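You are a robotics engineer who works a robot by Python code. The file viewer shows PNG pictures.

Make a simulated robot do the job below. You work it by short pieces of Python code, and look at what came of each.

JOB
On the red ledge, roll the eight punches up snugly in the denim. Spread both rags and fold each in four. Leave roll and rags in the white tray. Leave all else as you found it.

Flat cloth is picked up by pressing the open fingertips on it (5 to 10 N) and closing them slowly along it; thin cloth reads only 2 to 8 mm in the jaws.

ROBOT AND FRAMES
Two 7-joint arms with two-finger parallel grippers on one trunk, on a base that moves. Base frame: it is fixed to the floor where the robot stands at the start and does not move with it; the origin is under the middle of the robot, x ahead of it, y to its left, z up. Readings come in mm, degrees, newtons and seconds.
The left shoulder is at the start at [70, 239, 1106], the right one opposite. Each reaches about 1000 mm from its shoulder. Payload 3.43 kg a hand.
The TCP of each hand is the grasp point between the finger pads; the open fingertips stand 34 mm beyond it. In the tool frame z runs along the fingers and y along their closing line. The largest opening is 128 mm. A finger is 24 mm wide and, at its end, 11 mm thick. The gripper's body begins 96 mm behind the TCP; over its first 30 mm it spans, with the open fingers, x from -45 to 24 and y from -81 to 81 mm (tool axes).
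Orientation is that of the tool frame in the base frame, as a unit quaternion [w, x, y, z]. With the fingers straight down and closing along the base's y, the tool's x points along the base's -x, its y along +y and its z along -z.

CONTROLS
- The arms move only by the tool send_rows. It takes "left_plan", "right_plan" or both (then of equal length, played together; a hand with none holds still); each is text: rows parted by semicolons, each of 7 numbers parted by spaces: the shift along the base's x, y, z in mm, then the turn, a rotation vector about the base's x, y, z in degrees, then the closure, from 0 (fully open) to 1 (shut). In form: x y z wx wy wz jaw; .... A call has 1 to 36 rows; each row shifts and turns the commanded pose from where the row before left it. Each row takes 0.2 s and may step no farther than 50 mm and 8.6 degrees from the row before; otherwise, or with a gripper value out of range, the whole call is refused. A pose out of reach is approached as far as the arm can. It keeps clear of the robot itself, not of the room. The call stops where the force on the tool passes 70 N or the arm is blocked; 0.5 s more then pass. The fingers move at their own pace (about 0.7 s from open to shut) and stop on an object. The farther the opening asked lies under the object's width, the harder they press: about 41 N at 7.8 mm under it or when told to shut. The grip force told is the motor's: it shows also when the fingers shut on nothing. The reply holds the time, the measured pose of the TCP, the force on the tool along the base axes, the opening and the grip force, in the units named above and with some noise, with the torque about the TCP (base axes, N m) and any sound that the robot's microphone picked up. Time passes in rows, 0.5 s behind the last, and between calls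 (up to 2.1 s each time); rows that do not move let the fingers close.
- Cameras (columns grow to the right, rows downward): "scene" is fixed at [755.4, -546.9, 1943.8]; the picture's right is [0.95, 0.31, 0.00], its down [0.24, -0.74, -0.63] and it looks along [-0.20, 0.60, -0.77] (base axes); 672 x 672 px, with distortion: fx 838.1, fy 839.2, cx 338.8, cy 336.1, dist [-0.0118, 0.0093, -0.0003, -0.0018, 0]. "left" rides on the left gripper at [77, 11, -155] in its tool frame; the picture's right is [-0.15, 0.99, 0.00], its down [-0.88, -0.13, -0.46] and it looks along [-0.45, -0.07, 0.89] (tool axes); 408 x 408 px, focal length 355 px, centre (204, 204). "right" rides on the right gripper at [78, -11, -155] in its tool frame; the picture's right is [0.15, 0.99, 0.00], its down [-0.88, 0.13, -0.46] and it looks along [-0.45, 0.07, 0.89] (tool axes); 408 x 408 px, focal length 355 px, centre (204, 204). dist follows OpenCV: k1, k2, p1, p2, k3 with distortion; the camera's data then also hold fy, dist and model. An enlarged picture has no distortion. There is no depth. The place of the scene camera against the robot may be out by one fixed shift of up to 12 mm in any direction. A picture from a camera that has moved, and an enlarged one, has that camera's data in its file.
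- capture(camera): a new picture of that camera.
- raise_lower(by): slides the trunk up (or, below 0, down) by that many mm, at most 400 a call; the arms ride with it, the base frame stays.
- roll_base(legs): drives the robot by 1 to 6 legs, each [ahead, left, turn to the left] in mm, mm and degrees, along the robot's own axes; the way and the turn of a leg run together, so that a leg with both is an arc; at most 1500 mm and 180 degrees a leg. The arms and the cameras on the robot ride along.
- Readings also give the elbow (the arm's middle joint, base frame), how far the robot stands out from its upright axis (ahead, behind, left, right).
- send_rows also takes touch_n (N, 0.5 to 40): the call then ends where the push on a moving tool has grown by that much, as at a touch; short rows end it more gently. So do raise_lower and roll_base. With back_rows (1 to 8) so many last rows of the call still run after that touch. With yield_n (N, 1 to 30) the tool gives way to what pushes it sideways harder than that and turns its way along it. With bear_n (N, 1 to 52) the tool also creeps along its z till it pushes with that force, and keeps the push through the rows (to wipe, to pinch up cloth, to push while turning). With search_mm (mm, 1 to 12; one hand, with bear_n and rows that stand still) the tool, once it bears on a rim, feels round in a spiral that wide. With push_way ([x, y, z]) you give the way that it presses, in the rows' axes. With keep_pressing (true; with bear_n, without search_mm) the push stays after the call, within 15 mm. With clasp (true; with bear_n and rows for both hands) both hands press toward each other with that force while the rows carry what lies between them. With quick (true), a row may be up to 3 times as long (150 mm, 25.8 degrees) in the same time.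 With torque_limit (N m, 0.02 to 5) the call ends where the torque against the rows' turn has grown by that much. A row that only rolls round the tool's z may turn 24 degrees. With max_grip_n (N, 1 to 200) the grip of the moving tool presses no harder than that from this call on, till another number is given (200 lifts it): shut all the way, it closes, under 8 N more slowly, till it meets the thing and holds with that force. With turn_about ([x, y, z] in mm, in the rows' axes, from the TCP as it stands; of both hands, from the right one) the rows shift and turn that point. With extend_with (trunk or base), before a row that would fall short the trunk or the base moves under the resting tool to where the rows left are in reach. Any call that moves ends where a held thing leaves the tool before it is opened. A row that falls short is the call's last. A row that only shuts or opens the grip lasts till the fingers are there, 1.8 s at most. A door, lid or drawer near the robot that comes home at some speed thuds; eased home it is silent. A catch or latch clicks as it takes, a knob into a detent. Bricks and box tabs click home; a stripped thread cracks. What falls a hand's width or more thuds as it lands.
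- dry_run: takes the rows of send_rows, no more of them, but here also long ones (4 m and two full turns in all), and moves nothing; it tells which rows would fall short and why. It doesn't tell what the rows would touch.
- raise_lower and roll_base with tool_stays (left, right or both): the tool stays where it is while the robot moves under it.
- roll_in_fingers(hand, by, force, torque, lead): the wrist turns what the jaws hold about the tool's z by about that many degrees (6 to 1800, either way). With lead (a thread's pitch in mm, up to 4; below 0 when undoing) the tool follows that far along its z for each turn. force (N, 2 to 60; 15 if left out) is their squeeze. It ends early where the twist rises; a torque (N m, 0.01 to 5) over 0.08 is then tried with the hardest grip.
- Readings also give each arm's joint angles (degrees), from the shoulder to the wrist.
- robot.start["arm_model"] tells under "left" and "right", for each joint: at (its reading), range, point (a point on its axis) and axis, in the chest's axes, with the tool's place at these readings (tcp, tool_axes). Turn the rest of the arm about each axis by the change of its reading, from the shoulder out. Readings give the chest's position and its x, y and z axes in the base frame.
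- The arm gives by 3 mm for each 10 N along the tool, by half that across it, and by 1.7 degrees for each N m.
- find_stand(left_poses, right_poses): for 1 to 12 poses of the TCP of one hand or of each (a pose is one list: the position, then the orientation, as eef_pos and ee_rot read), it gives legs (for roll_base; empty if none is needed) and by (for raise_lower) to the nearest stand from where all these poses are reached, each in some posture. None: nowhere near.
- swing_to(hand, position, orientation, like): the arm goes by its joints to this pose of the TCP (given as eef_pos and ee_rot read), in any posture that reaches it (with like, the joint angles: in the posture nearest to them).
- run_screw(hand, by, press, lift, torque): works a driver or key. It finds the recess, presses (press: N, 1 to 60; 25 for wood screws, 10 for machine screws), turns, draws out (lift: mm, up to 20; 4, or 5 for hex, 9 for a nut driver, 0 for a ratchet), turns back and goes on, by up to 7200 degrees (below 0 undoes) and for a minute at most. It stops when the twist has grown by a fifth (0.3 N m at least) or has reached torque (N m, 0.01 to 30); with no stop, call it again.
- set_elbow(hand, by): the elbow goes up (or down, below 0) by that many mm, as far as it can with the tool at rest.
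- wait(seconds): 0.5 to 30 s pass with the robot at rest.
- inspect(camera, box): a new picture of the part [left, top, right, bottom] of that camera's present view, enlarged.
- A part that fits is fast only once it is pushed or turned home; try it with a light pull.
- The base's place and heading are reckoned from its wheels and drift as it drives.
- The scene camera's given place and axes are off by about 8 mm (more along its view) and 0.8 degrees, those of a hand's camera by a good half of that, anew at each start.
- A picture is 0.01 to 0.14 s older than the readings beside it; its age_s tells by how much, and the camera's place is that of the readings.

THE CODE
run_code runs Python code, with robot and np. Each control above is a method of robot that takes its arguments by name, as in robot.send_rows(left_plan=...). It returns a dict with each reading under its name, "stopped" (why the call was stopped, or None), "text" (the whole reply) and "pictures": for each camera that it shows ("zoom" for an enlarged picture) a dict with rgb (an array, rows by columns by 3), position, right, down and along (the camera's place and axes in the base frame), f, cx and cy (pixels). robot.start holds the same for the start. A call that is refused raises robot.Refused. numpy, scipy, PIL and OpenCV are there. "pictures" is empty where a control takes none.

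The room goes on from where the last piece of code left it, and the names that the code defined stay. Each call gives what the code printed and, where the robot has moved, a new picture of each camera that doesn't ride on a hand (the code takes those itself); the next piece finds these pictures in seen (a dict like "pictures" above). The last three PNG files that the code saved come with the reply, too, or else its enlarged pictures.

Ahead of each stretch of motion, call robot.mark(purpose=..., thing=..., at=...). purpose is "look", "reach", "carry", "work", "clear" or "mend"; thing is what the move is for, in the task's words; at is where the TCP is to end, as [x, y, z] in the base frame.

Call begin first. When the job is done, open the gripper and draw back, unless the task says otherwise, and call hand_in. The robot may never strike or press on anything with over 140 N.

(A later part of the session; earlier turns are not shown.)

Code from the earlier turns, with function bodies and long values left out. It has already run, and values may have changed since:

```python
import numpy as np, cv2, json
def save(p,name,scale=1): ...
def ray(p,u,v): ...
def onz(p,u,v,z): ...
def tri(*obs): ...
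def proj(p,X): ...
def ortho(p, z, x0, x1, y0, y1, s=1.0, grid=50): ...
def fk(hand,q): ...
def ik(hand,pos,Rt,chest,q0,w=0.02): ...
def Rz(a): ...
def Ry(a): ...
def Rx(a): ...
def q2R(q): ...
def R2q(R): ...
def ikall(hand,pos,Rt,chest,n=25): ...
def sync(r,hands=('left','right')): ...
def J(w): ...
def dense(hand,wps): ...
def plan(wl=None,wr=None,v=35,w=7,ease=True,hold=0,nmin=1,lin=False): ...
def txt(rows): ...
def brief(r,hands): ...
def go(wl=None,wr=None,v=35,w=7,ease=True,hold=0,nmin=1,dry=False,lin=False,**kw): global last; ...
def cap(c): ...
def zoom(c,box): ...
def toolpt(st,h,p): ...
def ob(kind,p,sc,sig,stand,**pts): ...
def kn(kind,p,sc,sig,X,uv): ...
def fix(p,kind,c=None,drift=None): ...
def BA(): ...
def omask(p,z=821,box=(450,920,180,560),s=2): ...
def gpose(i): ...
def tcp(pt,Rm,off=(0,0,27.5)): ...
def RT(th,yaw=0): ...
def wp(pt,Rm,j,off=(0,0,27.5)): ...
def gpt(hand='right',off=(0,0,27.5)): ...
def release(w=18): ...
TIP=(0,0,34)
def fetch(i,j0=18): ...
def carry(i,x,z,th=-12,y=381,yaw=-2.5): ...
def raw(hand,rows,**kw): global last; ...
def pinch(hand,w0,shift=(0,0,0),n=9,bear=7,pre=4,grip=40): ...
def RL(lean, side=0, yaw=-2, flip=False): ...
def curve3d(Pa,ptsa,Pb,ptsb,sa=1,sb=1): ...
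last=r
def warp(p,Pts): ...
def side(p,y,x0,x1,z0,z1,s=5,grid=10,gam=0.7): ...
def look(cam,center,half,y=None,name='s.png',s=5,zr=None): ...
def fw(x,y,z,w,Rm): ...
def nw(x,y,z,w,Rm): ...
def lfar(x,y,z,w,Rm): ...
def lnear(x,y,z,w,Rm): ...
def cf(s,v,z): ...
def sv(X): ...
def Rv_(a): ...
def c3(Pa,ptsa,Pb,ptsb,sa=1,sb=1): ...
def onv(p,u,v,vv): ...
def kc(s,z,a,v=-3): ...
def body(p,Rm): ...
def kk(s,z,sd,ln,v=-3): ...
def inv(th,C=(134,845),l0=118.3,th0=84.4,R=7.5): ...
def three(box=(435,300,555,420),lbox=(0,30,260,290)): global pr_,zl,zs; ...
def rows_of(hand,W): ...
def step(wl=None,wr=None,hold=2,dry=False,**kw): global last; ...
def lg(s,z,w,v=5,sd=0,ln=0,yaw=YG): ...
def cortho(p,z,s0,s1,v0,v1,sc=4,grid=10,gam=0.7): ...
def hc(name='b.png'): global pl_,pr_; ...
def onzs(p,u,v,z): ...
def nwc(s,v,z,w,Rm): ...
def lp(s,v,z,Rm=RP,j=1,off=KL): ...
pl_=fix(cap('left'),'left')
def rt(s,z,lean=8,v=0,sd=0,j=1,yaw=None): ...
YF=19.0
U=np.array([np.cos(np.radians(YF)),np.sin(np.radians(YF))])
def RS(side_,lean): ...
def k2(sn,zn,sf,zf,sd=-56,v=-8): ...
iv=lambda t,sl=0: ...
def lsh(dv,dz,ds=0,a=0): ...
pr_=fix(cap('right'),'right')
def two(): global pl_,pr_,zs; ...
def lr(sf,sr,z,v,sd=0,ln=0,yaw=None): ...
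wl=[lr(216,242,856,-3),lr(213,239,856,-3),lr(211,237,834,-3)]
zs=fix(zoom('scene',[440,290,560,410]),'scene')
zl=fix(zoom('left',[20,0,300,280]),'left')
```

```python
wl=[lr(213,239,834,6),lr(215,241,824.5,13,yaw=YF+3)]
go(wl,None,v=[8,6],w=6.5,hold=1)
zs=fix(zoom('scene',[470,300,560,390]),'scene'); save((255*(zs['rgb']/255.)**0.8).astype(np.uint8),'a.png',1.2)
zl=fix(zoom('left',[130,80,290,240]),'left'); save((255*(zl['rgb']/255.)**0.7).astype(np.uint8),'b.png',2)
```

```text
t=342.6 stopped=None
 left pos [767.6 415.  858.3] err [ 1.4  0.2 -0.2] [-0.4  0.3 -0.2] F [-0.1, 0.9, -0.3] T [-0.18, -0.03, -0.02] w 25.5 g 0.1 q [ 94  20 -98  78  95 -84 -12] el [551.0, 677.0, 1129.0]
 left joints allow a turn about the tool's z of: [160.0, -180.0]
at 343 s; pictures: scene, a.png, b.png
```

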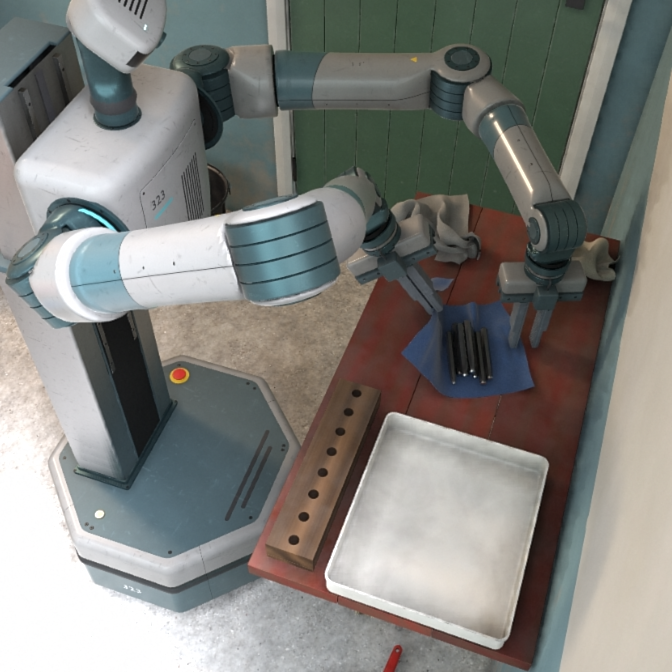

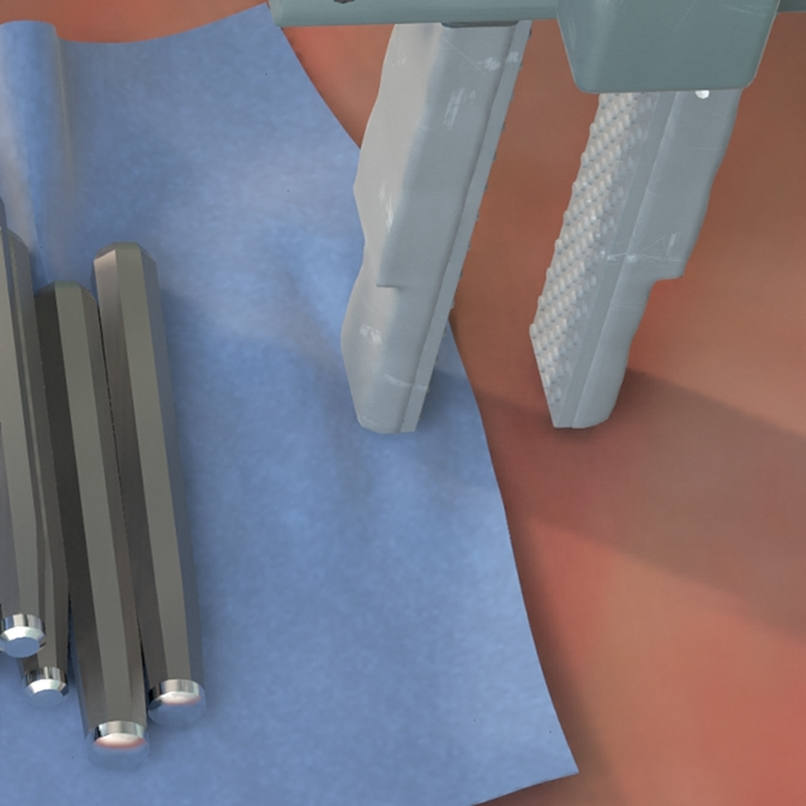

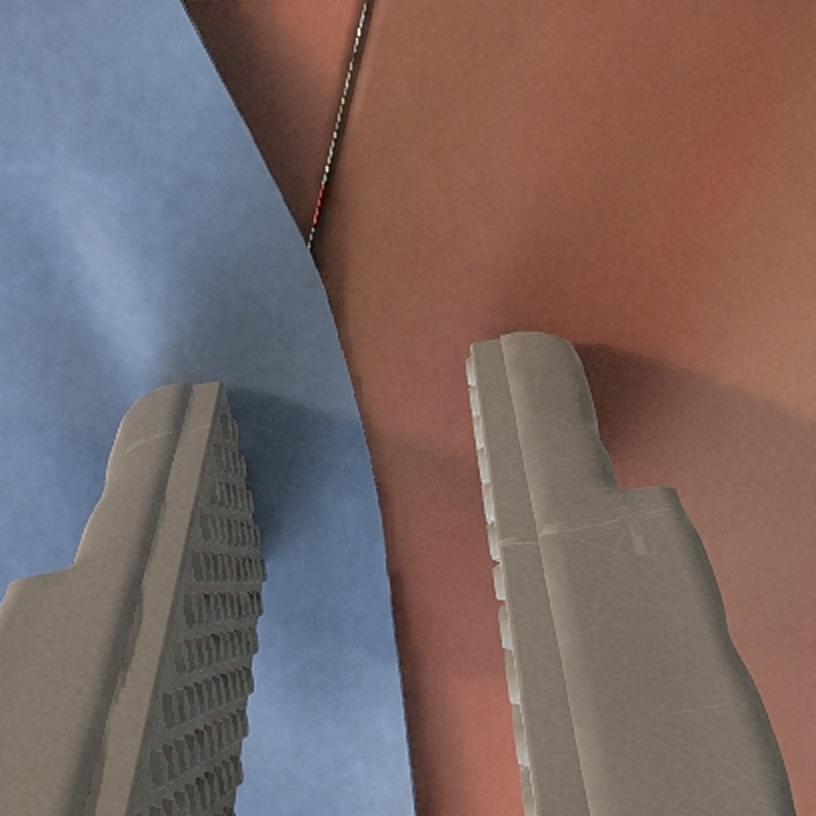

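```python
robot.mark(purpose='work',thing='denim',at=[float(x) for x in cf(215,13,856)])
sh=-11*np.r_[U,0]
pinch('left',26,sh,n=8,bear=6,pre=3,grip=40)
raw('left',[[-1.5,-0.5,5,0,0,0,1],[-3,-1,9,0,0,0,1],[-3,-1,8,0,0,0,1],[0,0,0,0,0,0,1]])
print(sv(gpt('left',TIP)))
zs=fix(zoom('scene',[450,290,560,400]),'scene'); save((255*(zs['rgb']/255.)**0.8).astype(np.uint8),'a.png',1.2)
zl=fix(zoom('left',[100,60,300,260]),'left'); save((255*(zl['rgb']/255.)**0.7).astype(np.uint8),'b.png',2)
```

```text
t=345.3 stopped=None
 left pos [758.5 412.1 855.8] err [0. 0. 0.] [0. 0. 0.] F [2.2, 1.2, 5.7] T [-0.15, 0.05, -0.03] w 1.7 g 31.4 q [ 94  21 -98  80  94 -84 -10] el [550.0, 681.0, 1128.0]
 left joints allow a turn about the tool's z of: [160.0, -180.0]
t=346.4 stopped=None
 left pos [749.6 409.9 875. ] err [0. 0. 0.] [0. 0. 0.] F [0.2, 0.9, -1.0] T [-0.16, 0.03, -0.04] w 1.7 g 31.5 q [ 95  22 -97  82  95 -85  -8] el [548.0, 684.0, 1138.0]
 left joints allow a turn about the tool's z of: [160.0, -180.0]
[210.7  13.7 841. ]
at 346 s; pictures: scene, a.png, b.png
```

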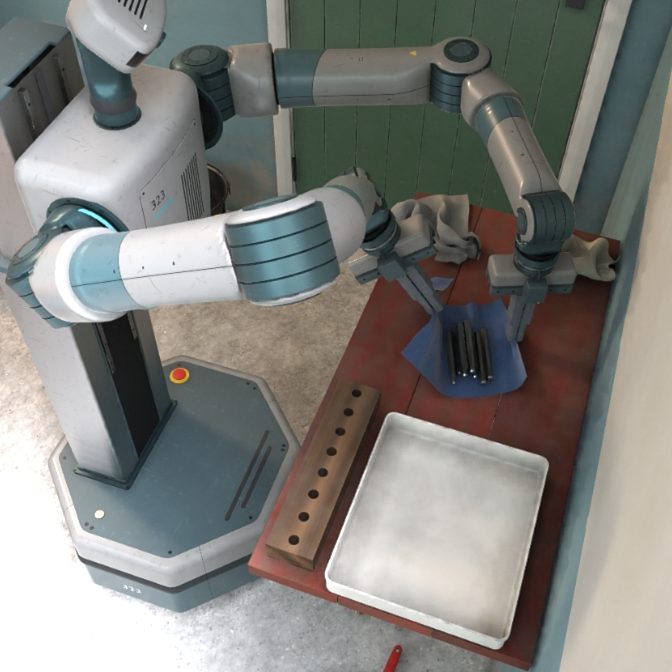

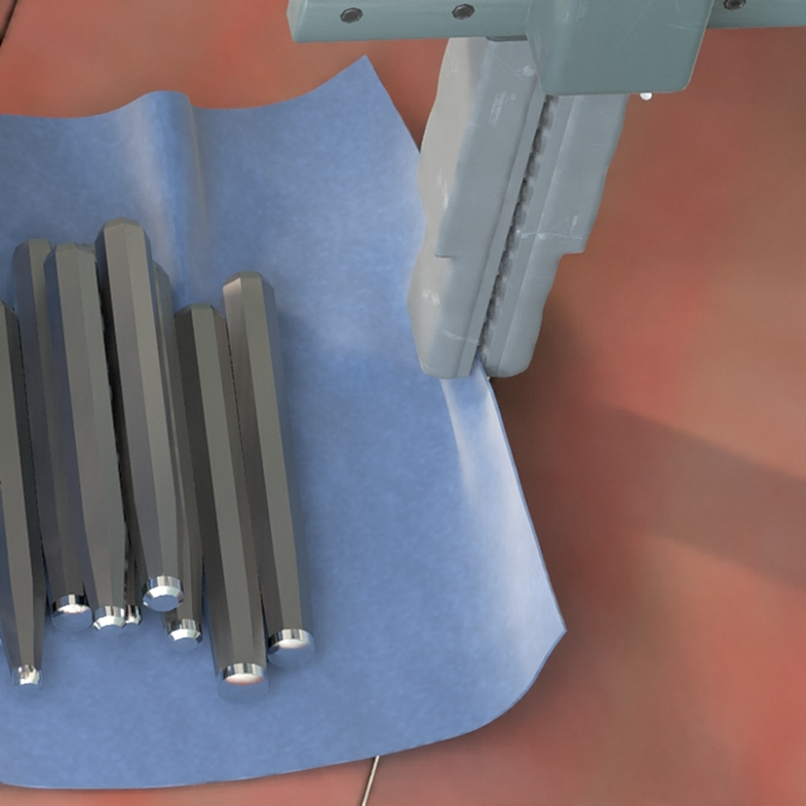

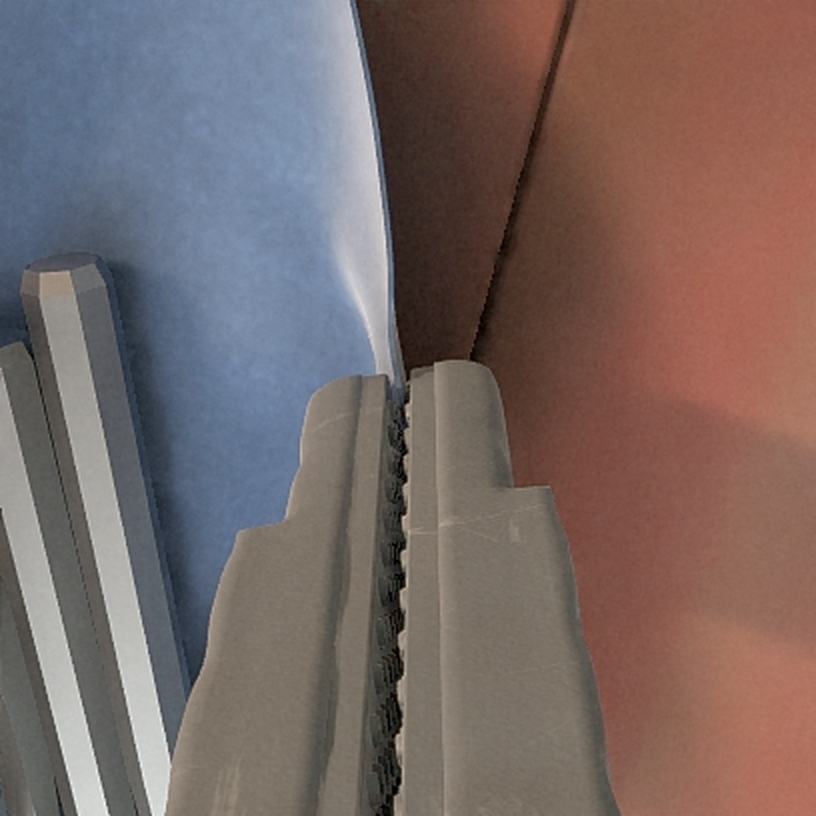

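```python
wl=[rt(203,872,0,12,yaw=YF+3),rt(192,905,0,10,yaw=YF+3),rt(184,931,0,9,yaw=YF+3)]
wr=[rt(72,926,33,2,yaw=YF+1),rt(76,912,34,2,yaw=YF+2),rt(79,896,35,2,yaw=YF+3)]
robot.mark(purpose='work',thing='denim and punches',at=[float(x) for x in wl[-1][0]])
go(wl,wr,v=7,w=5,hold=2)
two()
```

```text
t=349.8 stopped=None
 left pos [725.7 395.8 963.9] err [-0.2 -0.9 -1.1] [-0.   0.2 -0.1] F [-0.7, 0.3, -3.9] T [-0.18, 0.12, -0.02] w 1.7 g 30.7 q [102  21 -94  85 101 -91  -5] el [542.0, 683.0, 1188.0]
 right pos [611.3 349.  923.4] err [ 0.5  0.4 -0.5] [0.1 0.2 0. ] F [0.0, -0.5, 1.4] T [0.04, 0.19, 0.08] w 1.7 g 19.2 q [ 120   12 -119  127 -120   58   15] el [518.0, 15.0, 1302.0]
 left joints allow a turn about the tool's z of: [160.0, -180.0] | right joints allow a turn about the tool's z of: [200.0, -220.0]
at 350 s; pictures: scene, b.png, a.png
```

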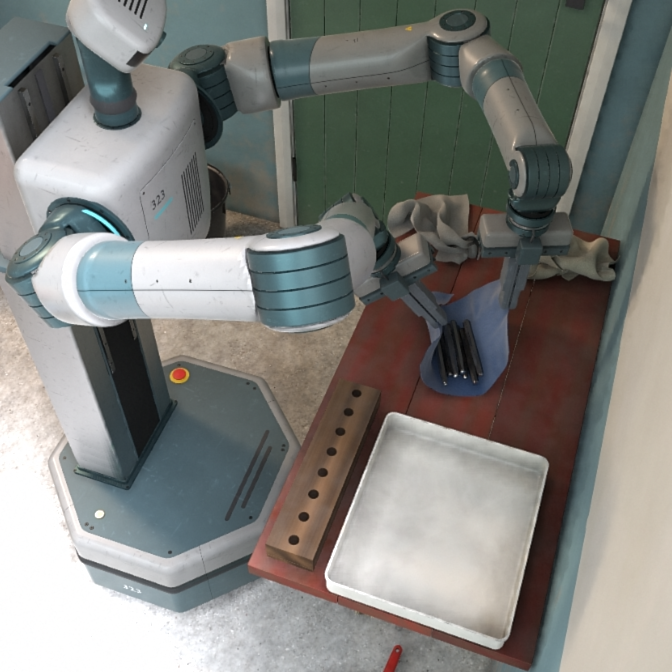

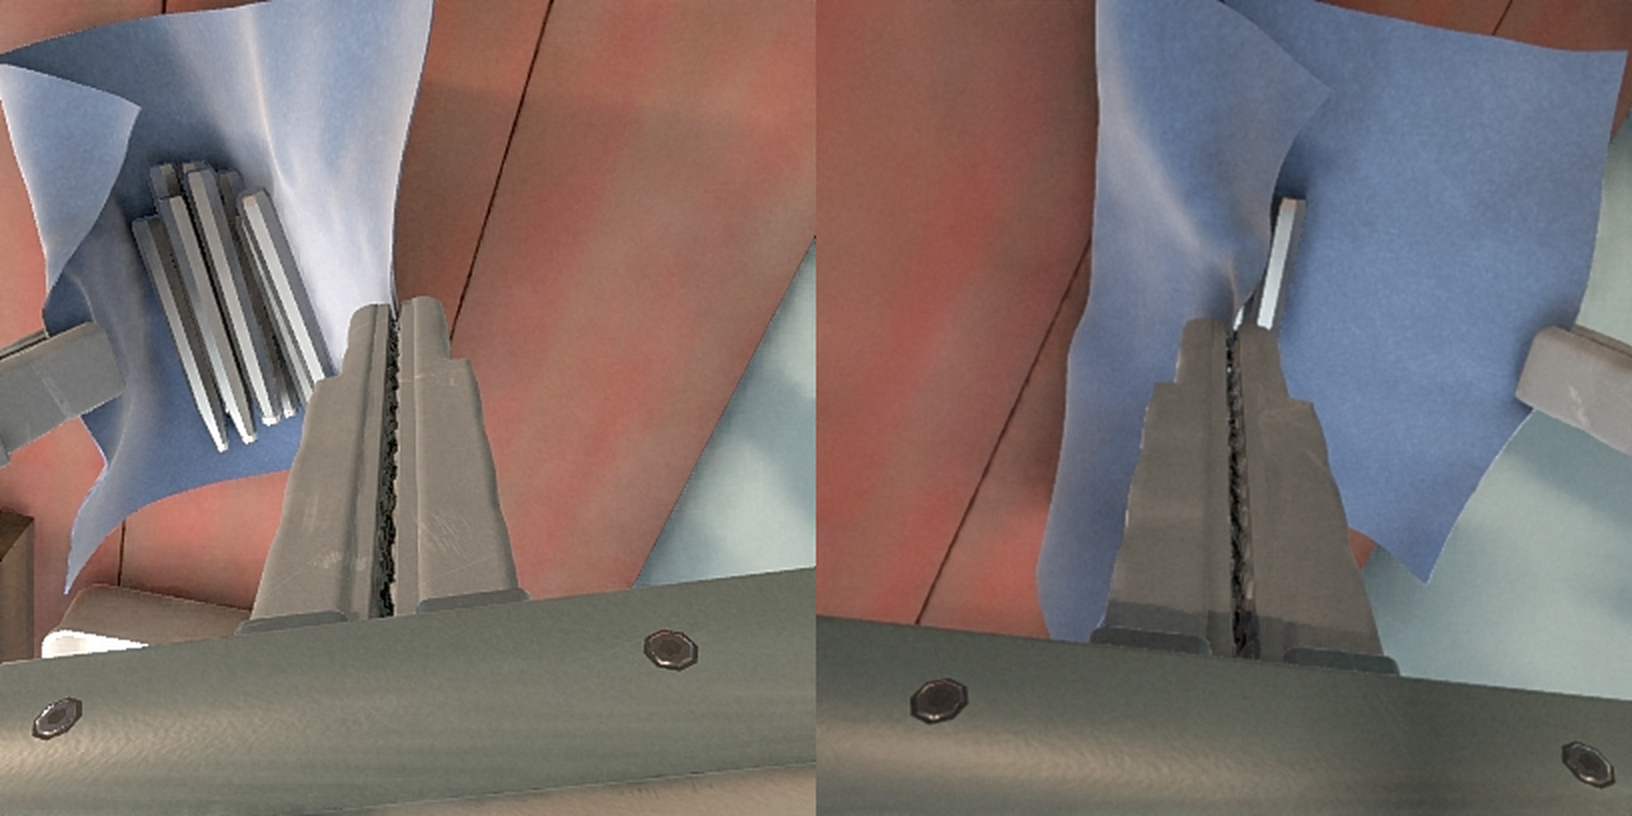

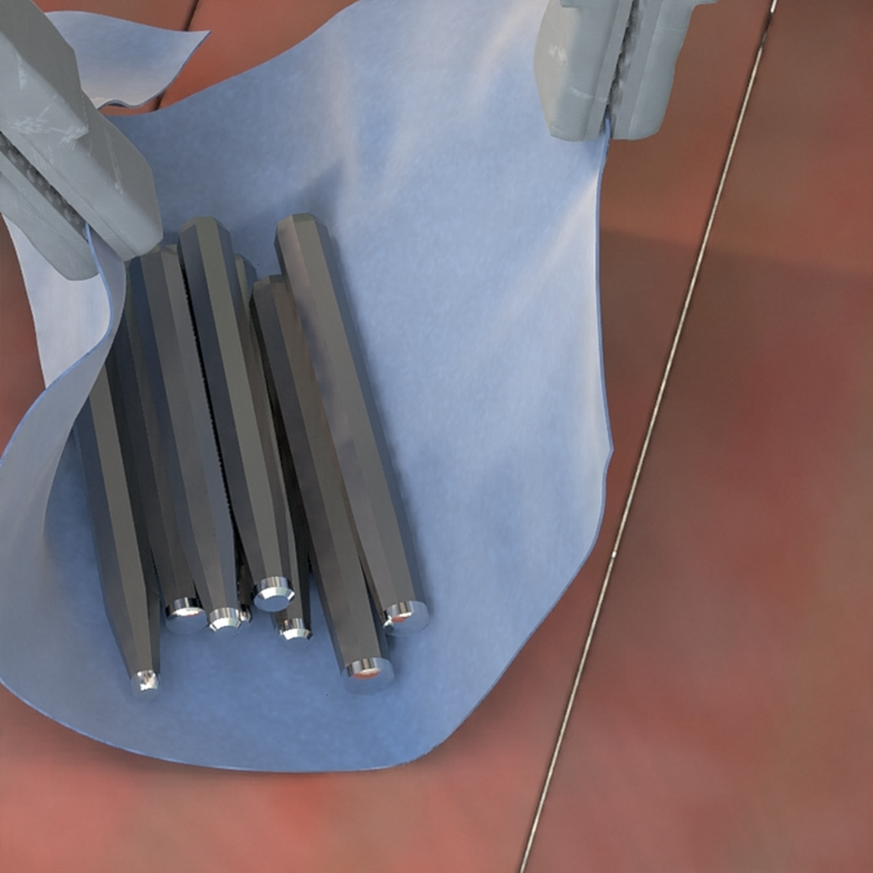

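```python
def rods(zz=832,s0=50,s1=210,sbox=(420,290,540,410),lbox=(0,20,240,260)):
    global zs,zl
    zs=fix(zoom('scene',sbox),'scene'); zl=fix(zoom('left',lbox),'left')
    save(np.hstack([cortho(zs,zz,s0,s1,-120,120,4),cortho(zl,zz,s0,s1,-120,120,4)]),'b.png',1)
rods()
print(last['right_mean force'],last['left_mean force'])
```

```text
[0.06, -0.53, 1.31] [-0.87, 0.39, -3.83]
at 350 s; pictures: b.png
```

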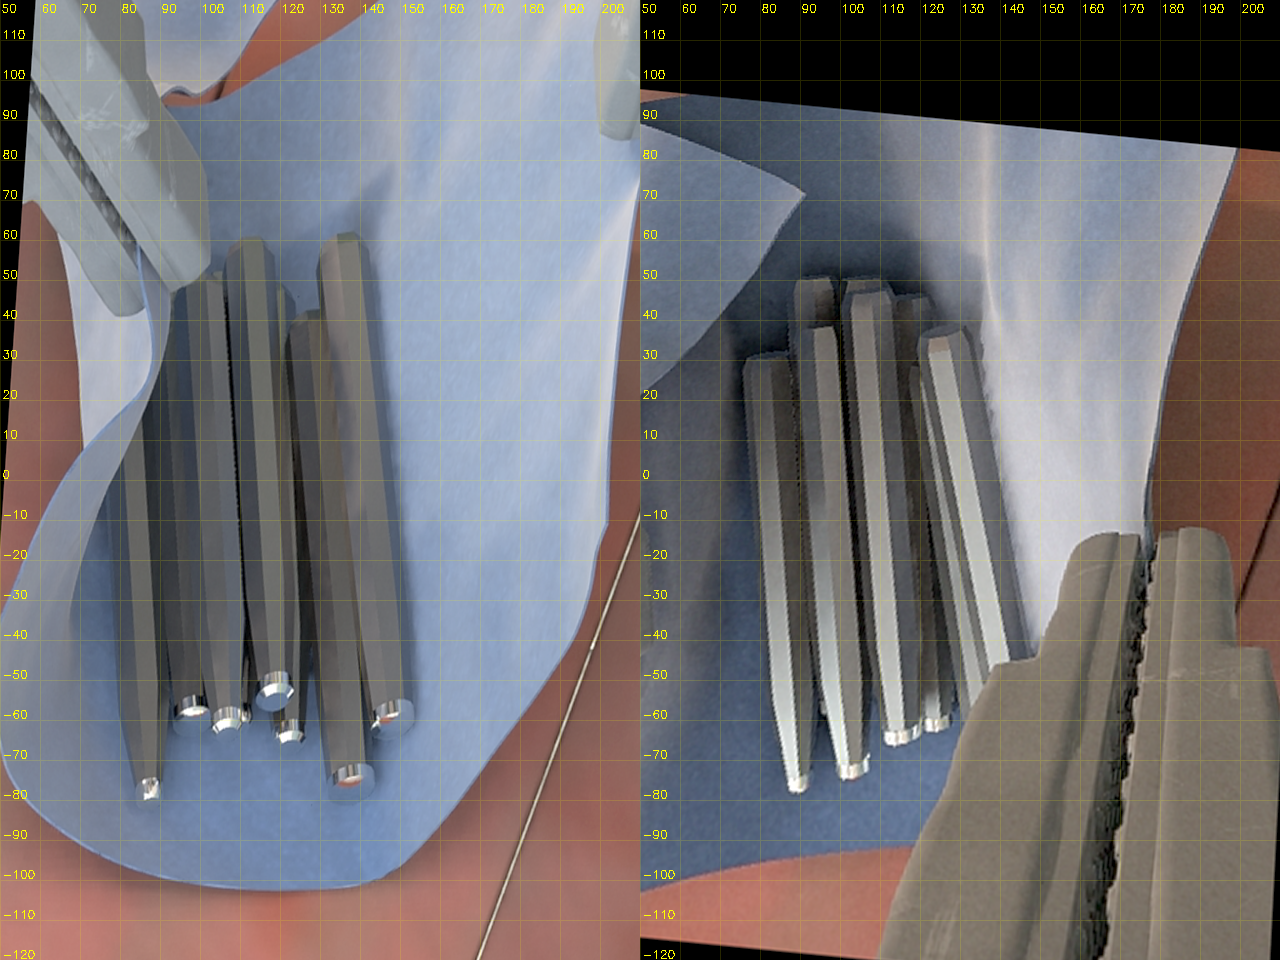

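```python
wl=[rt(184,936,0,8,sd=-10,yaw=YF+3)]
wr=[rt(88,905,35,2,sd=-8,yaw=YF+3)]
go(wl,wr,v=3,w=3,hold=2)
two(); print(last['right_mean force'],last['left_mean force'])
```

```text
t=351.8 stopped=None
 left pos [724.5 400.4 969.2] err [ 0.5 -0.8 -0.3] [0.1 0.1 0. ] F [-0.2, 0.0, -3.9] T [-0.07, 0.08, -0.07] w 1.7 g 31.6 q [100  27 -90  91 100 -84  -4] el [529.0, 725.0, 1175.0]
 right pos [618.6 355.5 931.5] err [ 0.7  0.4 -1.1] [ 0.2 -0.   0.1] F [-0.6, -0.4, -0.7] T [0.08, 0.08, 0.04] w 1.7 g 19.5 q [ 123    7 -120  125 -115   62   12] el [511.0, 56.0, 1323.0]
 left joints allow a turn about the tool's z of: [160.0, -180.0] | right joints allow a turn about the tool's z of: [190.0, -140.0]
[-0.2, -0.59, -1.24] [-0.3, 0.12, -3.84]
at 355 s; pictures: scene, b.png, a.png
```

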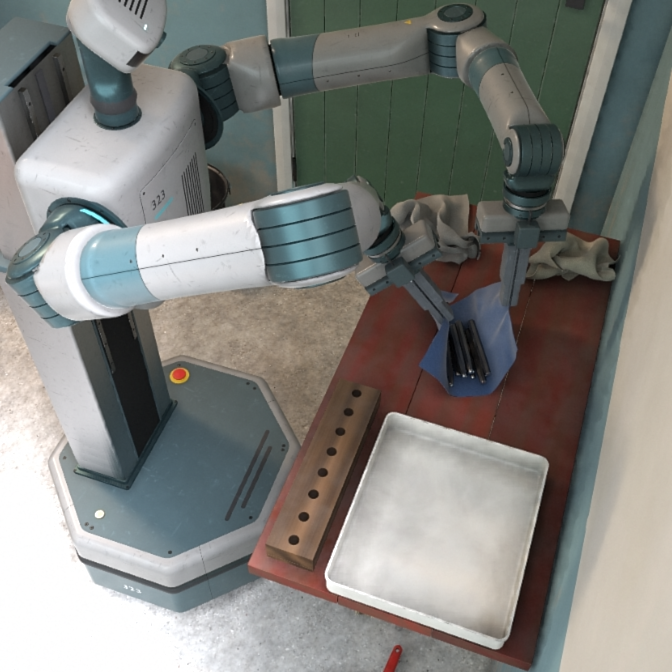

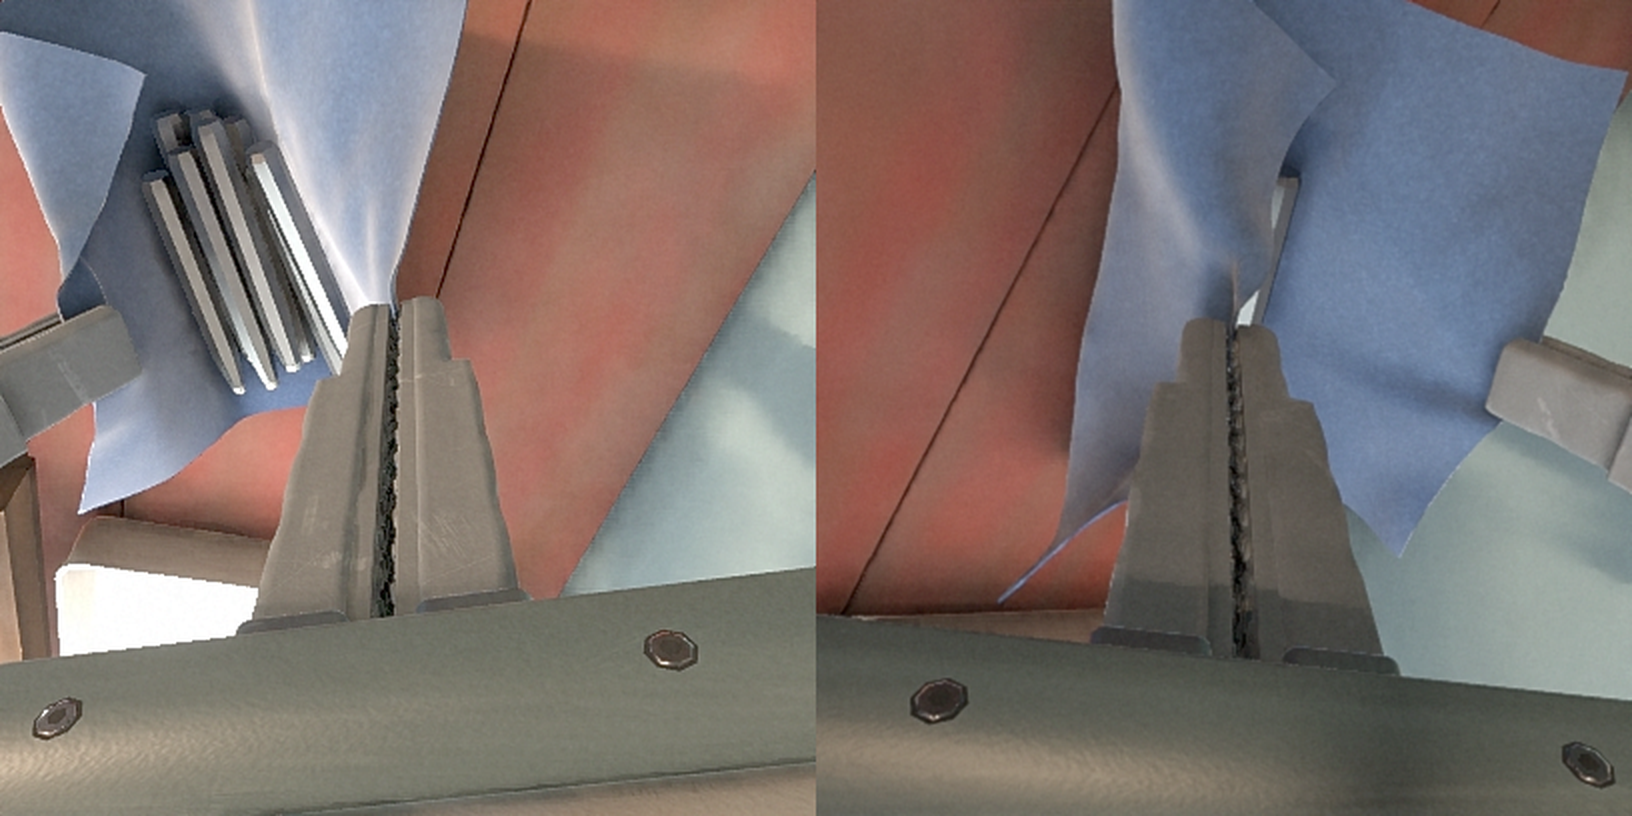

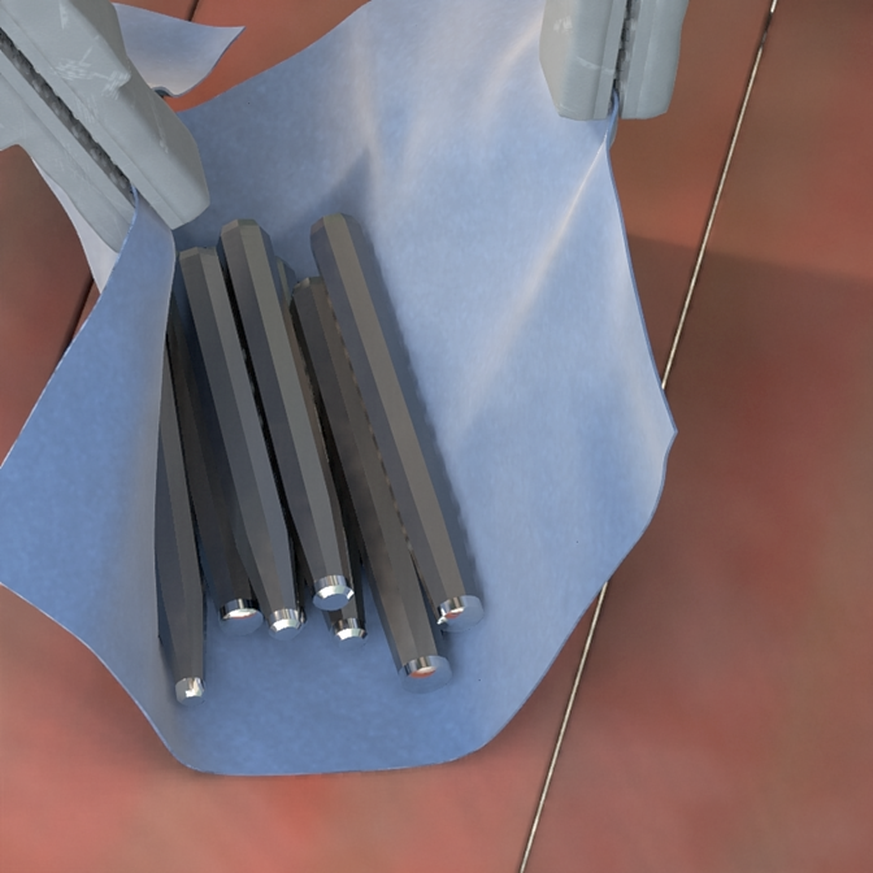

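```python
wl=[rt(166,952,-4,10,sd=-17,yaw=YF+3)]
wr=[rt(90,909,42,2,sd=-12,yaw=YF+3)]
print(body(*wl[-1][:2]),body(*wr[-1][:2]))
go(wl,wr,v=3.5,w=2,hold=2)
two(); print(last['right_mean force'],last['left_mean force'])
```

```text
{'cam': array([ 183.,  140., 1109.]), 'b1': array([  91.,   69., 1074.]), 'b2': array([ 253.,   74., 1064.]), 'b3': array([  95.,    3., 1095.]), 'b4': array([ 256.,    8., 1084.]), 'tipup': array([157.,  -2., 956.]), 'wrist': array([ 181.,   94., 1223.])} {'cam': array([ -34.,  102., 1038.]), 'b1': array([-59.,  27., 945.]), 'b2': array([  60.,   55., 1052.]), 'b3': array([-55., -41., 960.]), 'b4': array([  64.,  -12., 1066.]), 'tipup': array([ 83., -11., 905.]), 'wrist': array([-102.,   36., 1115.])}
t=359.6 stopped=None
 left pos [707.  401.6 983.2] err [-0.  -0.2 -1.2] [ 0.2  0.  -0.1] F [0.8, 0.5, -5.6] T [-0.1, 0.18, -0.07] w 1.7 g 31.5 q [ 99  32 -87  95 103 -80  -5] el [515.0, 755.0, 1166.9]
 right pos [617.7 356.4 932.3] err [ 1.5  0.6 -1.4] [0.1 0.3 0.4] F [0.3, -0.2, -1.7] T [0.08, 0.28, 0.06] w 1.7 g 18.9 q [ 123    4 -122  128 -124   67   19] el [511.0, 75.0, 1323.0]
 left joints allow a turn about the tool's z of: [160.0, -210.0] | right joints allow a turn about the tool's z of: [190.0, -100.0]
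[0.1, -0.18, -1.87] [0.79, 0.53, -5.6]
at 361 s; pictures: scene, b.png, a.png
```

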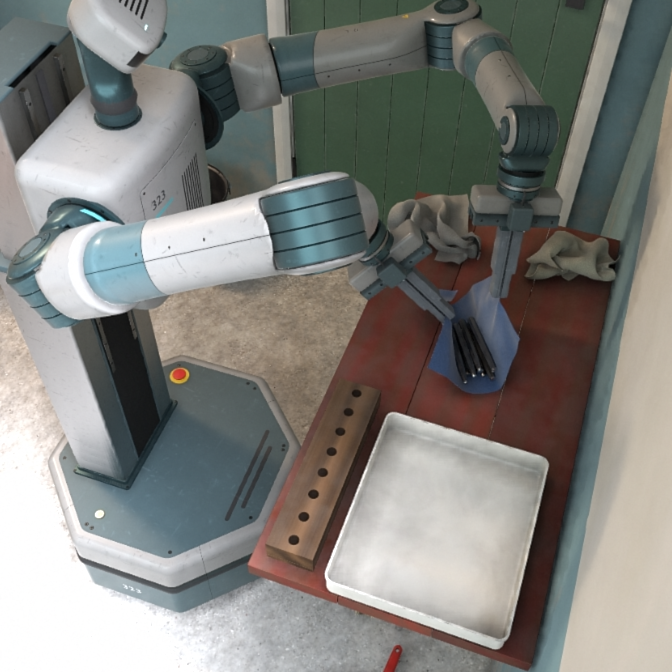

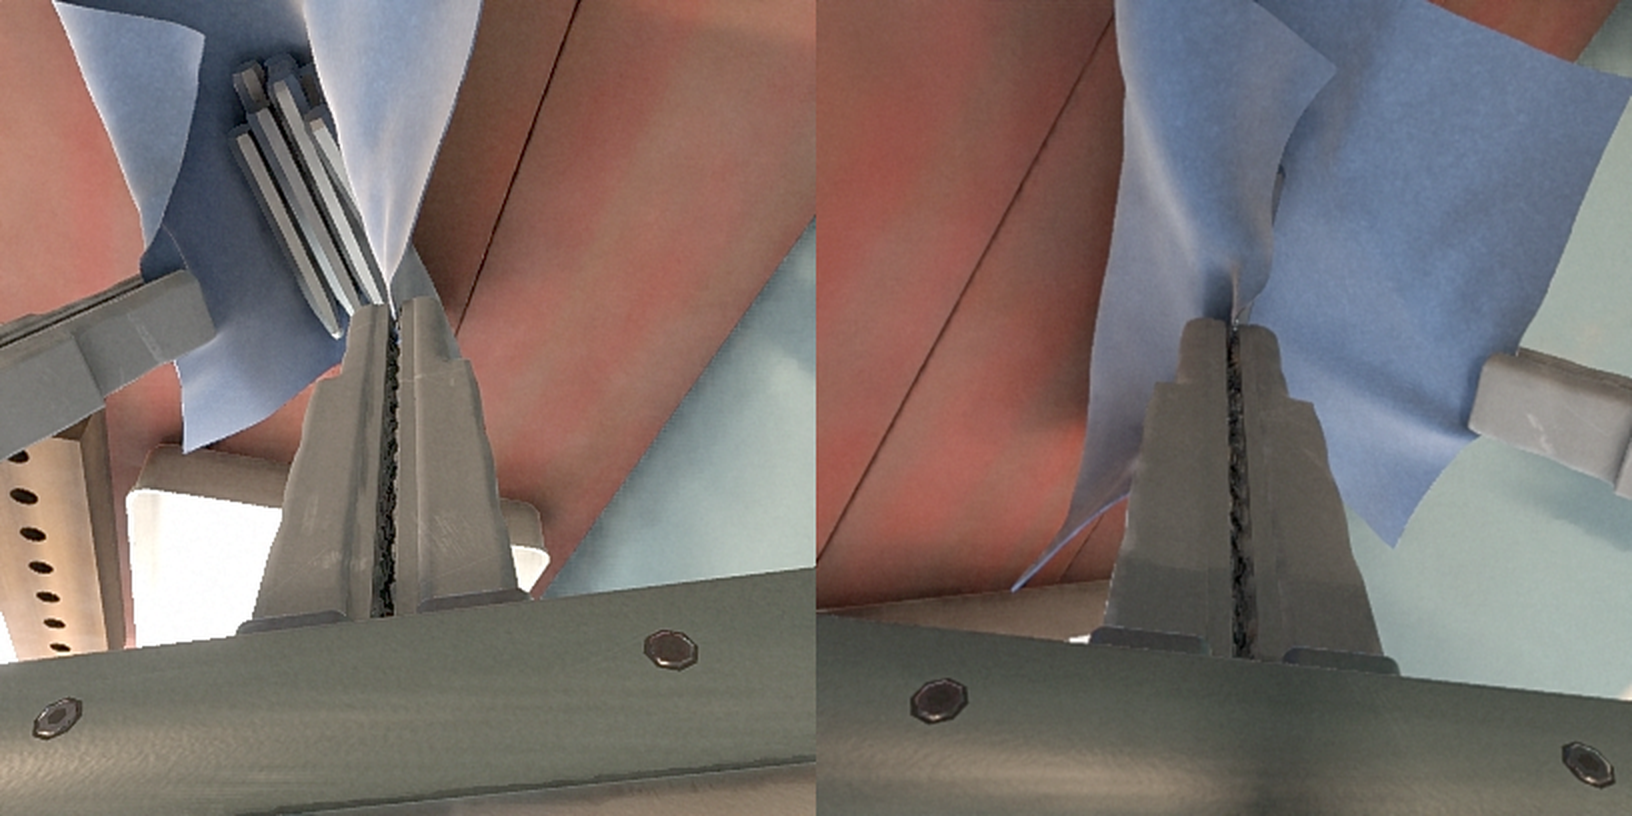

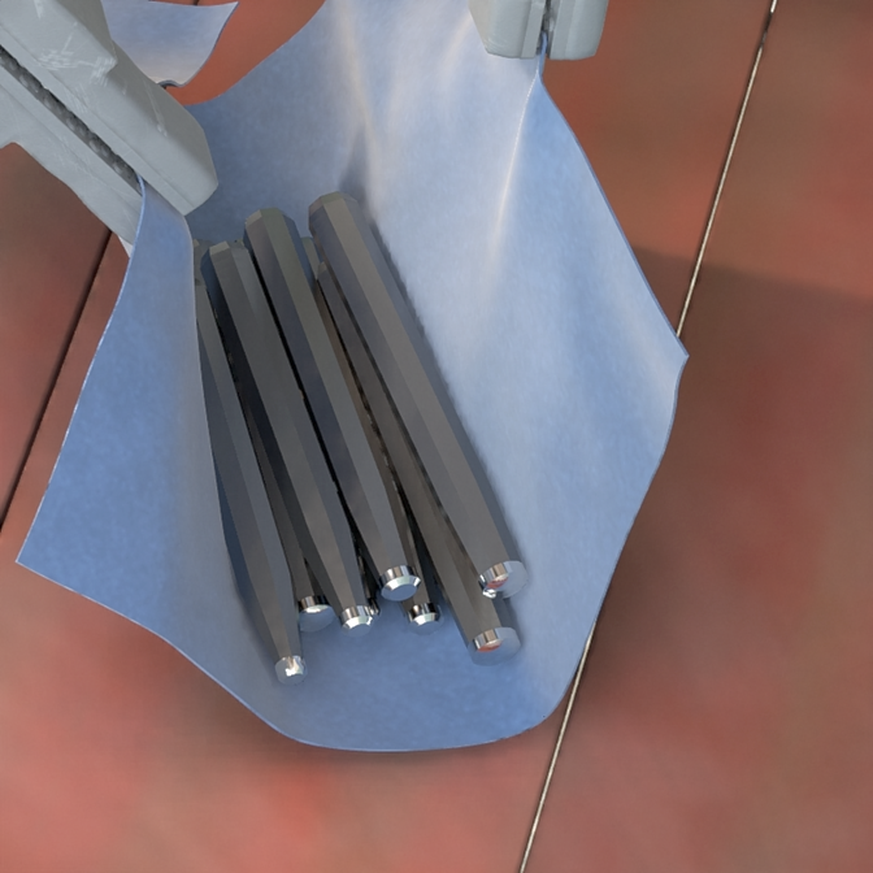

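```python
S=lambda u,v:(zs,u/1.3,v/1.3); Lc=lambda u,v:(pl_,u/2,v/2); Rc=lambda u,v:(pr_,(u-816)/2,v/2)
def T(n,*o):
    X,e=tri(*o); print(n,sv(X),e); return sv(X)
T('B-',S(17,563),Lc(184,452),Rc(1012,591))
T('A-',S(688,355),Rc(1393,547))
T('B+',S(237,3),Lc(205,38),Rc(1336,69))
T('front tip',S(291,668),Lc(337,335))
T('top2 head',S(232,247),Lc(262,110))
T('top3 head',S(268,213),Lc(281,80))
T('rear head',S(335,197),Lc(317,119))
for n,(u,v),z in [('tip1',(291,668),834),('t2',(313,611),831),('t3',(356,620),842),('t4',(400,583),843),('t5',(424,615),831),('t7',(495,645),835),('t8',(503,580),846),('edge',(400,750),826)]:
    print(n,onzs(zs,u/1.3,v/1.3,z))
```

```text
B- [ 51.9 -91.2 893.4] [0.6, 0.7, 0.8]
A- [190.4 -76.  946. ] [0.7, 0.7]
B+ [115.6  78.  888.5] [0.8, 1.1, 1.2]
front tip [120.4 -76.4 835.6] [0.5, 0.5]
top2 head [115.7  39.  846.8] [0.4, 0.4]
top3 head [125.2  48.9 847.5] [0.3, 0.3]
rear head [138.2  40.3 863.3] [0.4, 0.4]
tip1 [120.2 -75.1 834. ]
t2 [127.4 -56.8 831. ]
t3 [134.7 -67.6 842. ]
t4 [145.6 -57.9 843. ]
t5 [152.7 -58.  831. ]
t7 [166.9 -69.5 835. ]
t8 [168.4 -59.3 846. ]
edge [144.  -92.2 826. ]
at 361 s; pictures: none, as the robot has not moved
```

```python
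YF=9.5; U=np.array([np.cos(np.radians(YF)),np.sin(np.radians(YF))]); V=np.array([-U[1],U[0]]); N0=np.array([690.,355.])-140*U
print(N0, sv(gpt('left',TIP)), sv(gpt('right',TIP)))
wl=[rt(173,953,-6,-3,sd=-17,yaw=YF-3),rt(166,944,-9,-2,sd=-15,yaw=YF-1),rt(148,938,-12,0,sd=-12,yaw=YF)]
wr=[rt(97,910,42,3,sd=-12,yaw=YF-3),rt(92,899,42,4,sd=-10,yaw=YF-1),rt(84,888,42,5,sd=-6,yaw=YF)]
for a,b in zip(wl,wr): print(body(*a[:2]),'\n',body(*b[:2]))
go(wl,wr,v=[5,3,3.5],w=3,hold=2,dry=True)
```

```text
[551.9 331.9] [164.4  33.2 952. ] [ 90.7  12.8 909. ]
{'cam': array([ 210.,  123., 1109.]), 'b1': array([ 109.,   64., 1078.]), 'b2': array([ 270.,   50., 1062.]), 'b3': array([ 106.,   -2., 1098.]), 'b4': array([ 267.,  -16., 1082.]), 'tipup': array([162., -14., 958.]), 'wrist': array([ 207.,   78., 1223.])} 
 {'cam': array([ -16.,  115., 1039.]), 'b1': array([-48.,  43., 946.]), 'b2': array([  73.,   59., 1053.]), 'b3': array([-52., -24., 961.]), 'b4': array([  70.,   -8., 1067.]), 'tipup': array([ 89., -10., 906.]), 'wrist': array([ -90.,   57., 1116.])}
{'cam': array([ 209.,  120., 1103.]), 'b1': array([ 107.,   59., 1074.]), 'b2': array([ 267.,   49., 1050.]), 'b3': array([ 106.,   -8., 1092.]), 'b4': array([ 266.,  -17., 1067.]), 'tipup': array([156., -13., 949.]), 'wrist': array([ 212.,   70., 1215.])} 
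 {'cam': array([ -25.,  108., 1031.]), 'b1': array([-55.,  38., 937.]), 'b2': array([  66.,   54., 1043.]), 'b3': array([-56., -30., 949.]), 'b4': array([  65.,  -14., 1055.]), 'tipup': array([ 84.,  -9., 894.]), 'wrist': array([ -97.,   44., 1107.])}
{'cam': array([ 198.,  113., 1101.]), 'b1': array([  96.,   53., 1074.]), 'b2': array([ 254.,   46., 1041.]), 'b3': array([  96.,  -14., 1088.]), 'b4': array([ 254.,  -21., 1055.]), 'tipup': array([138., -11., 943.]), 'wrist': array([ 207.,   58., 1210.])} 
 {'cam': array([ -34.,   97., 1027.]), 'b1': array([-63.,  33., 928.]), 'b2': array([  57.,   45., 1035.]), 'b3': array([-63., -35., 935.]), 'b4': array([  57.,  -24., 1043.]), 'tipup': array([ 77.,  -8., 883.]), 'wrist': array([-106.,   27., 1098.])}
21 rows: every row is in reach
at 361 s; pictures: scene
```

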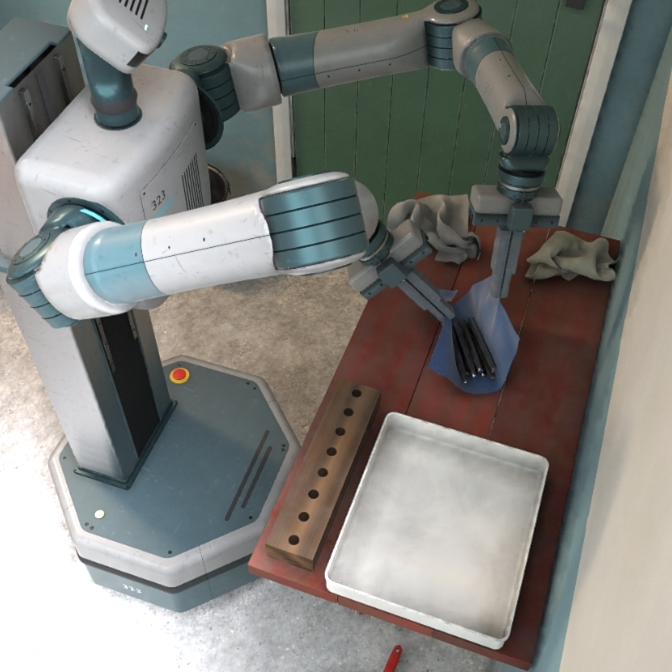

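```python
go(wl,wr,v=[5,3,3.5],w=3,hold=2)
SB=[440,305,560,425]
def two(box=None):
    global pl_,pr_,zs
    hc('b.png')
    zs=fix(zoom('scene',box or SB),'scene'); save((255*(zs['rgb']/255.)**0.8).astype(np.uint8),'a.png',1.3)
two(); print(last['right_mean force'],last['left_mean force'])
```

```text
t=365.6 stopped=None
 left pos [703.1 363.5 970.4] err [-0.6 -0.8 -0.1] [-0.2 -0.3  0.1] F [1.1, 1.3, -1.2] T [-0.23, 0.08, 0.0] w 1.7 g 31.4 q [ 97  23 -87  83 111 -89 -21] el [543.0, 693.0, 1159.0]
 right pos [611.8 350.1 912.5] err [ 0.7  0.6 -0.6] [0.2 0.  0.2] F [-0.7, -0.3, 1.7] T [0.04, 0.15, 0.08] w 1.7 g 19.6 q [ 119    3 -121  128 -122   73   32] el [523.0, 87.0, 1300.0]
 left joints allow a turn about the tool's z of: [150.0, -220.0] | right joints allow a turn about the tool's z of: [170.0, -110.0]
[-0.55, -0.27, 1.43] [1.41, 1.34, -1.19]
at 366 s; pictures: scene, b.png, a.png
```

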